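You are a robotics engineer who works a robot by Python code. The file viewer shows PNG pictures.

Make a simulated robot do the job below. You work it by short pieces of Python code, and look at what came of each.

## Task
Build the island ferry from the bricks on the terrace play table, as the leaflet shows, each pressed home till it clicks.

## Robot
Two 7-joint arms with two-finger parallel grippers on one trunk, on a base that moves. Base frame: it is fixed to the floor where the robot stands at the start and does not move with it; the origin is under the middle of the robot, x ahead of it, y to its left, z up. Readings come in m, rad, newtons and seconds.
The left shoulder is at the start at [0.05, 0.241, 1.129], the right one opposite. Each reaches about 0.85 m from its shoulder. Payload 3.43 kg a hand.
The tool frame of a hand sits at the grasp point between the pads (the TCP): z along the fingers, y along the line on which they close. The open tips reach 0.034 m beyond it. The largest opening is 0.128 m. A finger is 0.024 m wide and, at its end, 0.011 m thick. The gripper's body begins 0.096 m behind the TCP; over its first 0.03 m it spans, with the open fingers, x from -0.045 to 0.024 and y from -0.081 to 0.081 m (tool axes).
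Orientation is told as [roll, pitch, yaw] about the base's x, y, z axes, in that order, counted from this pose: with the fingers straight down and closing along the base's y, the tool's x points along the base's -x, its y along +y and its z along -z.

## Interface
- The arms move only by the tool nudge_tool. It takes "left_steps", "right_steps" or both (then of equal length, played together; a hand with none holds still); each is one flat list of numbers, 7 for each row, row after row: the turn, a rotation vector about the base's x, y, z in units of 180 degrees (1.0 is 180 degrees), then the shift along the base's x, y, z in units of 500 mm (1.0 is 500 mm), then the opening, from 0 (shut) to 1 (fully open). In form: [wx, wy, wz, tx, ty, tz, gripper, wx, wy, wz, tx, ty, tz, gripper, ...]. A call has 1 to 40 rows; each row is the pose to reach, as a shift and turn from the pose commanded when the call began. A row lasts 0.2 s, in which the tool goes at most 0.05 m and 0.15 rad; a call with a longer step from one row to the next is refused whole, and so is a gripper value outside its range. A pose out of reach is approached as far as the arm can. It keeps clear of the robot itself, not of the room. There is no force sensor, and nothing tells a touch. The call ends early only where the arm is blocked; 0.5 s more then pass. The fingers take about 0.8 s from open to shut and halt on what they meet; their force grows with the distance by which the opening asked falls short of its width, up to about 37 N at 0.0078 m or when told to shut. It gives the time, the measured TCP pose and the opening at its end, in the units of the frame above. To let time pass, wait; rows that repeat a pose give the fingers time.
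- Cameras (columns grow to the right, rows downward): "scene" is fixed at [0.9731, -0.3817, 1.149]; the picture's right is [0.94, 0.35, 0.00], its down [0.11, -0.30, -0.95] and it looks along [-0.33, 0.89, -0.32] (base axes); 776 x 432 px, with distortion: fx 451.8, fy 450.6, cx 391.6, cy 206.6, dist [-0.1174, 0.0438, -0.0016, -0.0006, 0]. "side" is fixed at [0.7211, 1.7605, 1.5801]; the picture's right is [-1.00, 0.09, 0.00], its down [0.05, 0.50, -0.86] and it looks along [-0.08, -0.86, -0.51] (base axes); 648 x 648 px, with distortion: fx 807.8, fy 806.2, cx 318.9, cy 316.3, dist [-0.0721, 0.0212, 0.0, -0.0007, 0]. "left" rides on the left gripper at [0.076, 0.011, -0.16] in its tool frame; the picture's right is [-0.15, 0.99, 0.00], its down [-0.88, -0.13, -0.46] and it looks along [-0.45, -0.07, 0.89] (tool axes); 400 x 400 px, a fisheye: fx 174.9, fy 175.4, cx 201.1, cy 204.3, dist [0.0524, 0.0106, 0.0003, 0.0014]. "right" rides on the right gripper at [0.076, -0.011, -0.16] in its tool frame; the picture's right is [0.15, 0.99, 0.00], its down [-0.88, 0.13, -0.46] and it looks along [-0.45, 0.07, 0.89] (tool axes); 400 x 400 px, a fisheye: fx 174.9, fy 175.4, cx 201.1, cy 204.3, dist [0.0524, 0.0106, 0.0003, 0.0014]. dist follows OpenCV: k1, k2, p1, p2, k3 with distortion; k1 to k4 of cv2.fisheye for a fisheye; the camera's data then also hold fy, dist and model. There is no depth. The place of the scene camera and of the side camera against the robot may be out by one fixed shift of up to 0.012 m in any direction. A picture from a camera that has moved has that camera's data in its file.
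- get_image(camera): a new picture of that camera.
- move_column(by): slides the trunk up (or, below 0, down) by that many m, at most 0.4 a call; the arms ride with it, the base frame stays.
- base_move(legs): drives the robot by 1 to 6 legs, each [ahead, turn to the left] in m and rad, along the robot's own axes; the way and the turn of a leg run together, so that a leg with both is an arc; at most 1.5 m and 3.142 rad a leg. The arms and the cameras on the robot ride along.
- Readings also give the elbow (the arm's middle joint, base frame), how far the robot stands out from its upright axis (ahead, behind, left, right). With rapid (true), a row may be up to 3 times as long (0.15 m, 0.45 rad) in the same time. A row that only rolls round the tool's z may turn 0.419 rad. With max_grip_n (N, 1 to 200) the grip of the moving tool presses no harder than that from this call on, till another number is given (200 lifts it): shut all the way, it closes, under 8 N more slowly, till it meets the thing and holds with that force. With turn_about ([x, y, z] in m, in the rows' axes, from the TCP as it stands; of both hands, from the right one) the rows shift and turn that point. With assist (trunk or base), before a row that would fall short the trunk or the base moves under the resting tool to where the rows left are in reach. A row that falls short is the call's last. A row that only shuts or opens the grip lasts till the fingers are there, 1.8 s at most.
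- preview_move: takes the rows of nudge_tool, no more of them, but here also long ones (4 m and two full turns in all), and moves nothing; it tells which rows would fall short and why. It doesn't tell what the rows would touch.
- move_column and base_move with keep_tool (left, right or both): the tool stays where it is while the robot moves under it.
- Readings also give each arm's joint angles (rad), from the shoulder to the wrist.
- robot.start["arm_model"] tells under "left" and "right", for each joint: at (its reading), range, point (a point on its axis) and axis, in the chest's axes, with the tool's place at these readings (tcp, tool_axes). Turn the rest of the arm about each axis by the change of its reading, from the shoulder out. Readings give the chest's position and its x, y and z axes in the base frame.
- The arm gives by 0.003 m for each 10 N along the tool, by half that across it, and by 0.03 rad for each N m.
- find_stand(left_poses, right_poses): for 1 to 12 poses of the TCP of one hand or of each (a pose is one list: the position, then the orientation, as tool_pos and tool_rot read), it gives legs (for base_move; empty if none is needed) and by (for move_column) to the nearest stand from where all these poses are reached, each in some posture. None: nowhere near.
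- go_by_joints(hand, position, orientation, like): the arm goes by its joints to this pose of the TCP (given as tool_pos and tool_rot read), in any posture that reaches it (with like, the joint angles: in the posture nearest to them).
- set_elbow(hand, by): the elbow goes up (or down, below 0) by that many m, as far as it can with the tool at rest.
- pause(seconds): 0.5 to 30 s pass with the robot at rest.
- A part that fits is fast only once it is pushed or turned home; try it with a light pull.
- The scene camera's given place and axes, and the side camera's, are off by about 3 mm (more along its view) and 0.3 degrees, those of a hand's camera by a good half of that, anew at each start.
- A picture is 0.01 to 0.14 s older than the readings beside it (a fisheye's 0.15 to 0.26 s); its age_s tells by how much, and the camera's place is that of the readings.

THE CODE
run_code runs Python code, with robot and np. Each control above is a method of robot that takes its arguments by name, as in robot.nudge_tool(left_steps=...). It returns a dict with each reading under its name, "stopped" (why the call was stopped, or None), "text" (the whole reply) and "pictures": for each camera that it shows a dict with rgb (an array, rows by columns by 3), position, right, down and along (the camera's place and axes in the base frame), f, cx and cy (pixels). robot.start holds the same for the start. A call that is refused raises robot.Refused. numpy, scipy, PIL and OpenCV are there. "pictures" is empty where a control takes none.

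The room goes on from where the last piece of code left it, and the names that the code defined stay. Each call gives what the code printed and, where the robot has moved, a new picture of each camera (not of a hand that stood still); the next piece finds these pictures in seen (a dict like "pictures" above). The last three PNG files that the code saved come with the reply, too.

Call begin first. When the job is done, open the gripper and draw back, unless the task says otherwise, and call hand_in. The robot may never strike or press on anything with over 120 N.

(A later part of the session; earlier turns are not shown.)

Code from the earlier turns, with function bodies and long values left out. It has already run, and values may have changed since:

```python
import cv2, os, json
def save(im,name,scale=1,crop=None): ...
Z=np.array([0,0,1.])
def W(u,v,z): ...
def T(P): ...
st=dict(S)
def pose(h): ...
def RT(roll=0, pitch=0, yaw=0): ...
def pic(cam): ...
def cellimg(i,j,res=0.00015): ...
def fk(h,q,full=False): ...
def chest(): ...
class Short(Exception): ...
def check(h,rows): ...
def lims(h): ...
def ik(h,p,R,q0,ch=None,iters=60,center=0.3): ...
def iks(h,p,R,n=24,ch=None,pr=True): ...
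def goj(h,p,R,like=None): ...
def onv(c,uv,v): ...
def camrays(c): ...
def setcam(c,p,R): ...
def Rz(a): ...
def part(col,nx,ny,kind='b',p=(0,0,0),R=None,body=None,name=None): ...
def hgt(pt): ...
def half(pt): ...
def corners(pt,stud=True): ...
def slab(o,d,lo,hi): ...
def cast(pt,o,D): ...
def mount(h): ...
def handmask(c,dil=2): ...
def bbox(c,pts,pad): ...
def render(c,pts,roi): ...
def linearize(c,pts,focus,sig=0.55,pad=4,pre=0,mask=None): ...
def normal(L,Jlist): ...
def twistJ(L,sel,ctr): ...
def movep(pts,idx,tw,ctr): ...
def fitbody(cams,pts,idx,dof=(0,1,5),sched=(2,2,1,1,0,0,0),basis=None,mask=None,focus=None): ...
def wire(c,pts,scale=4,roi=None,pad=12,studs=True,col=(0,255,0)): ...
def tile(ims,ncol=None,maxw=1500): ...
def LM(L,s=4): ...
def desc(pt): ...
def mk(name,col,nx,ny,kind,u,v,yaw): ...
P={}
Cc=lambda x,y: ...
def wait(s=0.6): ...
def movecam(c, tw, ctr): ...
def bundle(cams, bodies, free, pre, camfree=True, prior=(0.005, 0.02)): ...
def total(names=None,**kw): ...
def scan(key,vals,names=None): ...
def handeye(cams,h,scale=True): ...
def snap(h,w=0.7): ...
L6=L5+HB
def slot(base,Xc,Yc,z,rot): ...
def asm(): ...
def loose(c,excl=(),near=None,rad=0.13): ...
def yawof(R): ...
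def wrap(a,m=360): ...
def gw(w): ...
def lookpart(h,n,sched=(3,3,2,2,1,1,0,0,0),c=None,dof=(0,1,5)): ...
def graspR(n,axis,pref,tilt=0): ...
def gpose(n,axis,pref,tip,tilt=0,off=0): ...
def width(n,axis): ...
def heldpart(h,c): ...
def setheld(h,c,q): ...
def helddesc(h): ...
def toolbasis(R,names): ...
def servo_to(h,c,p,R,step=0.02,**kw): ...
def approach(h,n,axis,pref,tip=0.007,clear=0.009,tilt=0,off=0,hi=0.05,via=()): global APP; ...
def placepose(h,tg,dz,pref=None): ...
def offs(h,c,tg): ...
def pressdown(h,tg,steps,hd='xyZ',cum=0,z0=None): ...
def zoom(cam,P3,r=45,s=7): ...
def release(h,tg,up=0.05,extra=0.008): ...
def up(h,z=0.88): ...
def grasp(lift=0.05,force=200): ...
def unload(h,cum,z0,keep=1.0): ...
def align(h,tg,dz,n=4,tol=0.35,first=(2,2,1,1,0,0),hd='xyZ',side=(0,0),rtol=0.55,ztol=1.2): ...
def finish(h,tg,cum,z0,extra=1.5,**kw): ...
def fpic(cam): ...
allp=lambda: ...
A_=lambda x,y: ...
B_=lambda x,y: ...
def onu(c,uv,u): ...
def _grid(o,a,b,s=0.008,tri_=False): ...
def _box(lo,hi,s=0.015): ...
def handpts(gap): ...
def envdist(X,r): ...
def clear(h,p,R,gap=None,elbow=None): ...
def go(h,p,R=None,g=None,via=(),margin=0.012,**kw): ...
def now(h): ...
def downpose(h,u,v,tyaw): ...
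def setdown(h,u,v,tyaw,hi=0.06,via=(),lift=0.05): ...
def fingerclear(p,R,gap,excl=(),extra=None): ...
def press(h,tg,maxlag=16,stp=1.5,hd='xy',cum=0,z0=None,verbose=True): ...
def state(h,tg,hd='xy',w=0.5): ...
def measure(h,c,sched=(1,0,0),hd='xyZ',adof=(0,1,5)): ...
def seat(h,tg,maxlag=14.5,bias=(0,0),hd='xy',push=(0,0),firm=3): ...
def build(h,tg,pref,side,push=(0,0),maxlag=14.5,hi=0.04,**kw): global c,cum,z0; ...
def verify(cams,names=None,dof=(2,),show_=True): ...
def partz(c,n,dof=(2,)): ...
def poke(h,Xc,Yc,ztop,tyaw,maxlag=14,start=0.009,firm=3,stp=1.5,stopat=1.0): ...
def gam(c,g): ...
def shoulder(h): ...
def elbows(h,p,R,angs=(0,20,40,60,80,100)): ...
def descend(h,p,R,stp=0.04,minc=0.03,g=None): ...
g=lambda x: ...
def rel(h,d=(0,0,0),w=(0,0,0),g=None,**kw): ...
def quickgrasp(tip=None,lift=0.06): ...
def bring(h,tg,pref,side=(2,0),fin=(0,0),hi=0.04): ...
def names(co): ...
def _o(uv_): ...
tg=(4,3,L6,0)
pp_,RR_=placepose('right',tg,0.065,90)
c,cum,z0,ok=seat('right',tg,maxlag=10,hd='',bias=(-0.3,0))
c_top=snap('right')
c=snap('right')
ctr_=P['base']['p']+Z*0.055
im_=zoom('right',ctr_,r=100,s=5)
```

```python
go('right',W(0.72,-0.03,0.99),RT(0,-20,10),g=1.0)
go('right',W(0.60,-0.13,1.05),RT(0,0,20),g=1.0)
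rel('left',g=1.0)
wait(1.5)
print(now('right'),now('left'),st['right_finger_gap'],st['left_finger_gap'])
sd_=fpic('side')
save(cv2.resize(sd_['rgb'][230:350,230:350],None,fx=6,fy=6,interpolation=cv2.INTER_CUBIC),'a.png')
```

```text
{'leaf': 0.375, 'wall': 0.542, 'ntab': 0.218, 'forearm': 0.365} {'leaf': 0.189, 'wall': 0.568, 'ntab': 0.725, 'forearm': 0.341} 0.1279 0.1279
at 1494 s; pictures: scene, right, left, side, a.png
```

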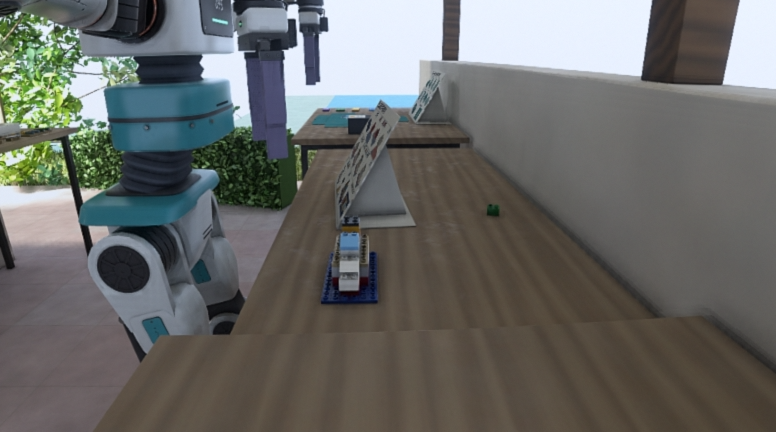

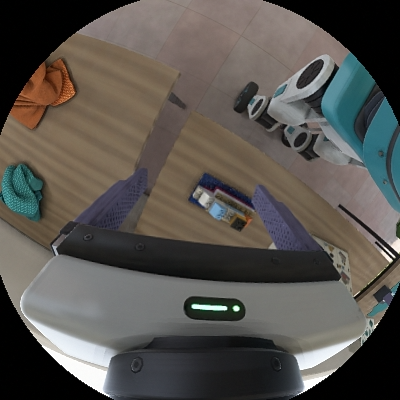

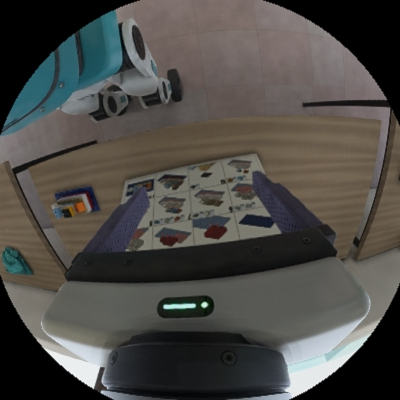

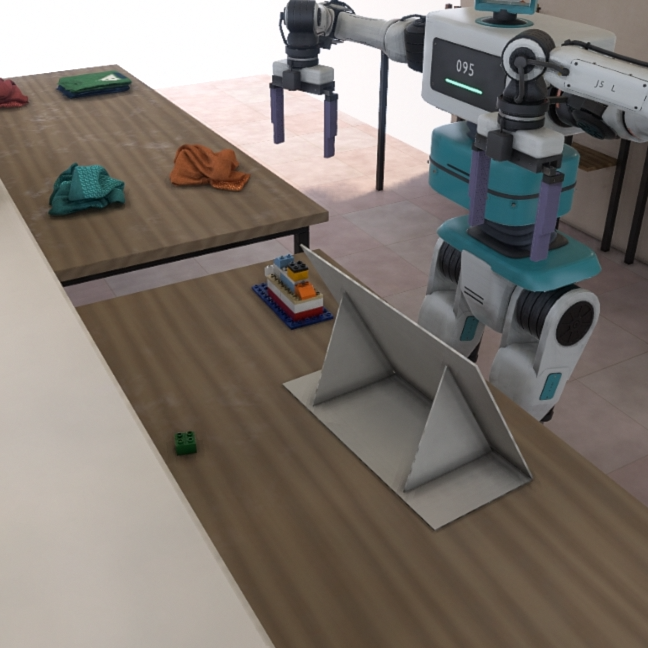

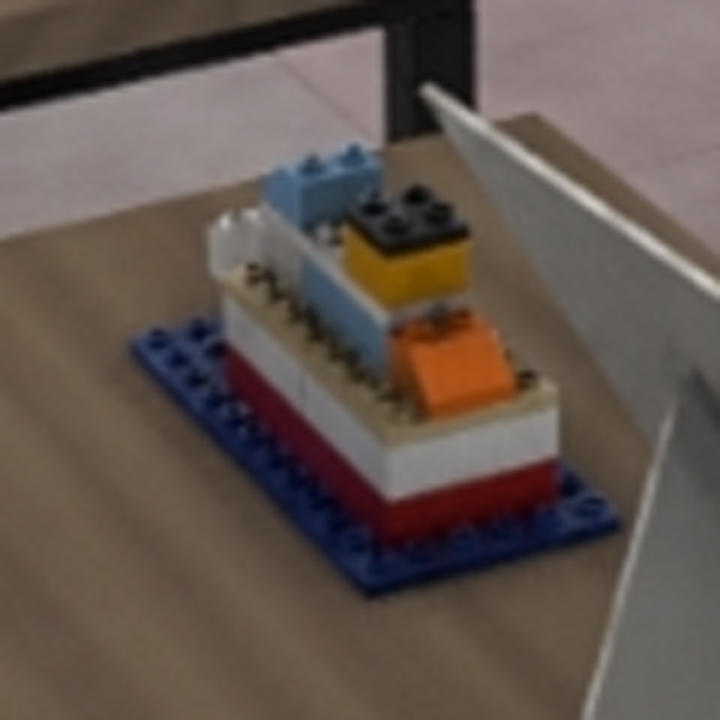

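Request:
hand_in()

```text
Handed in.
```

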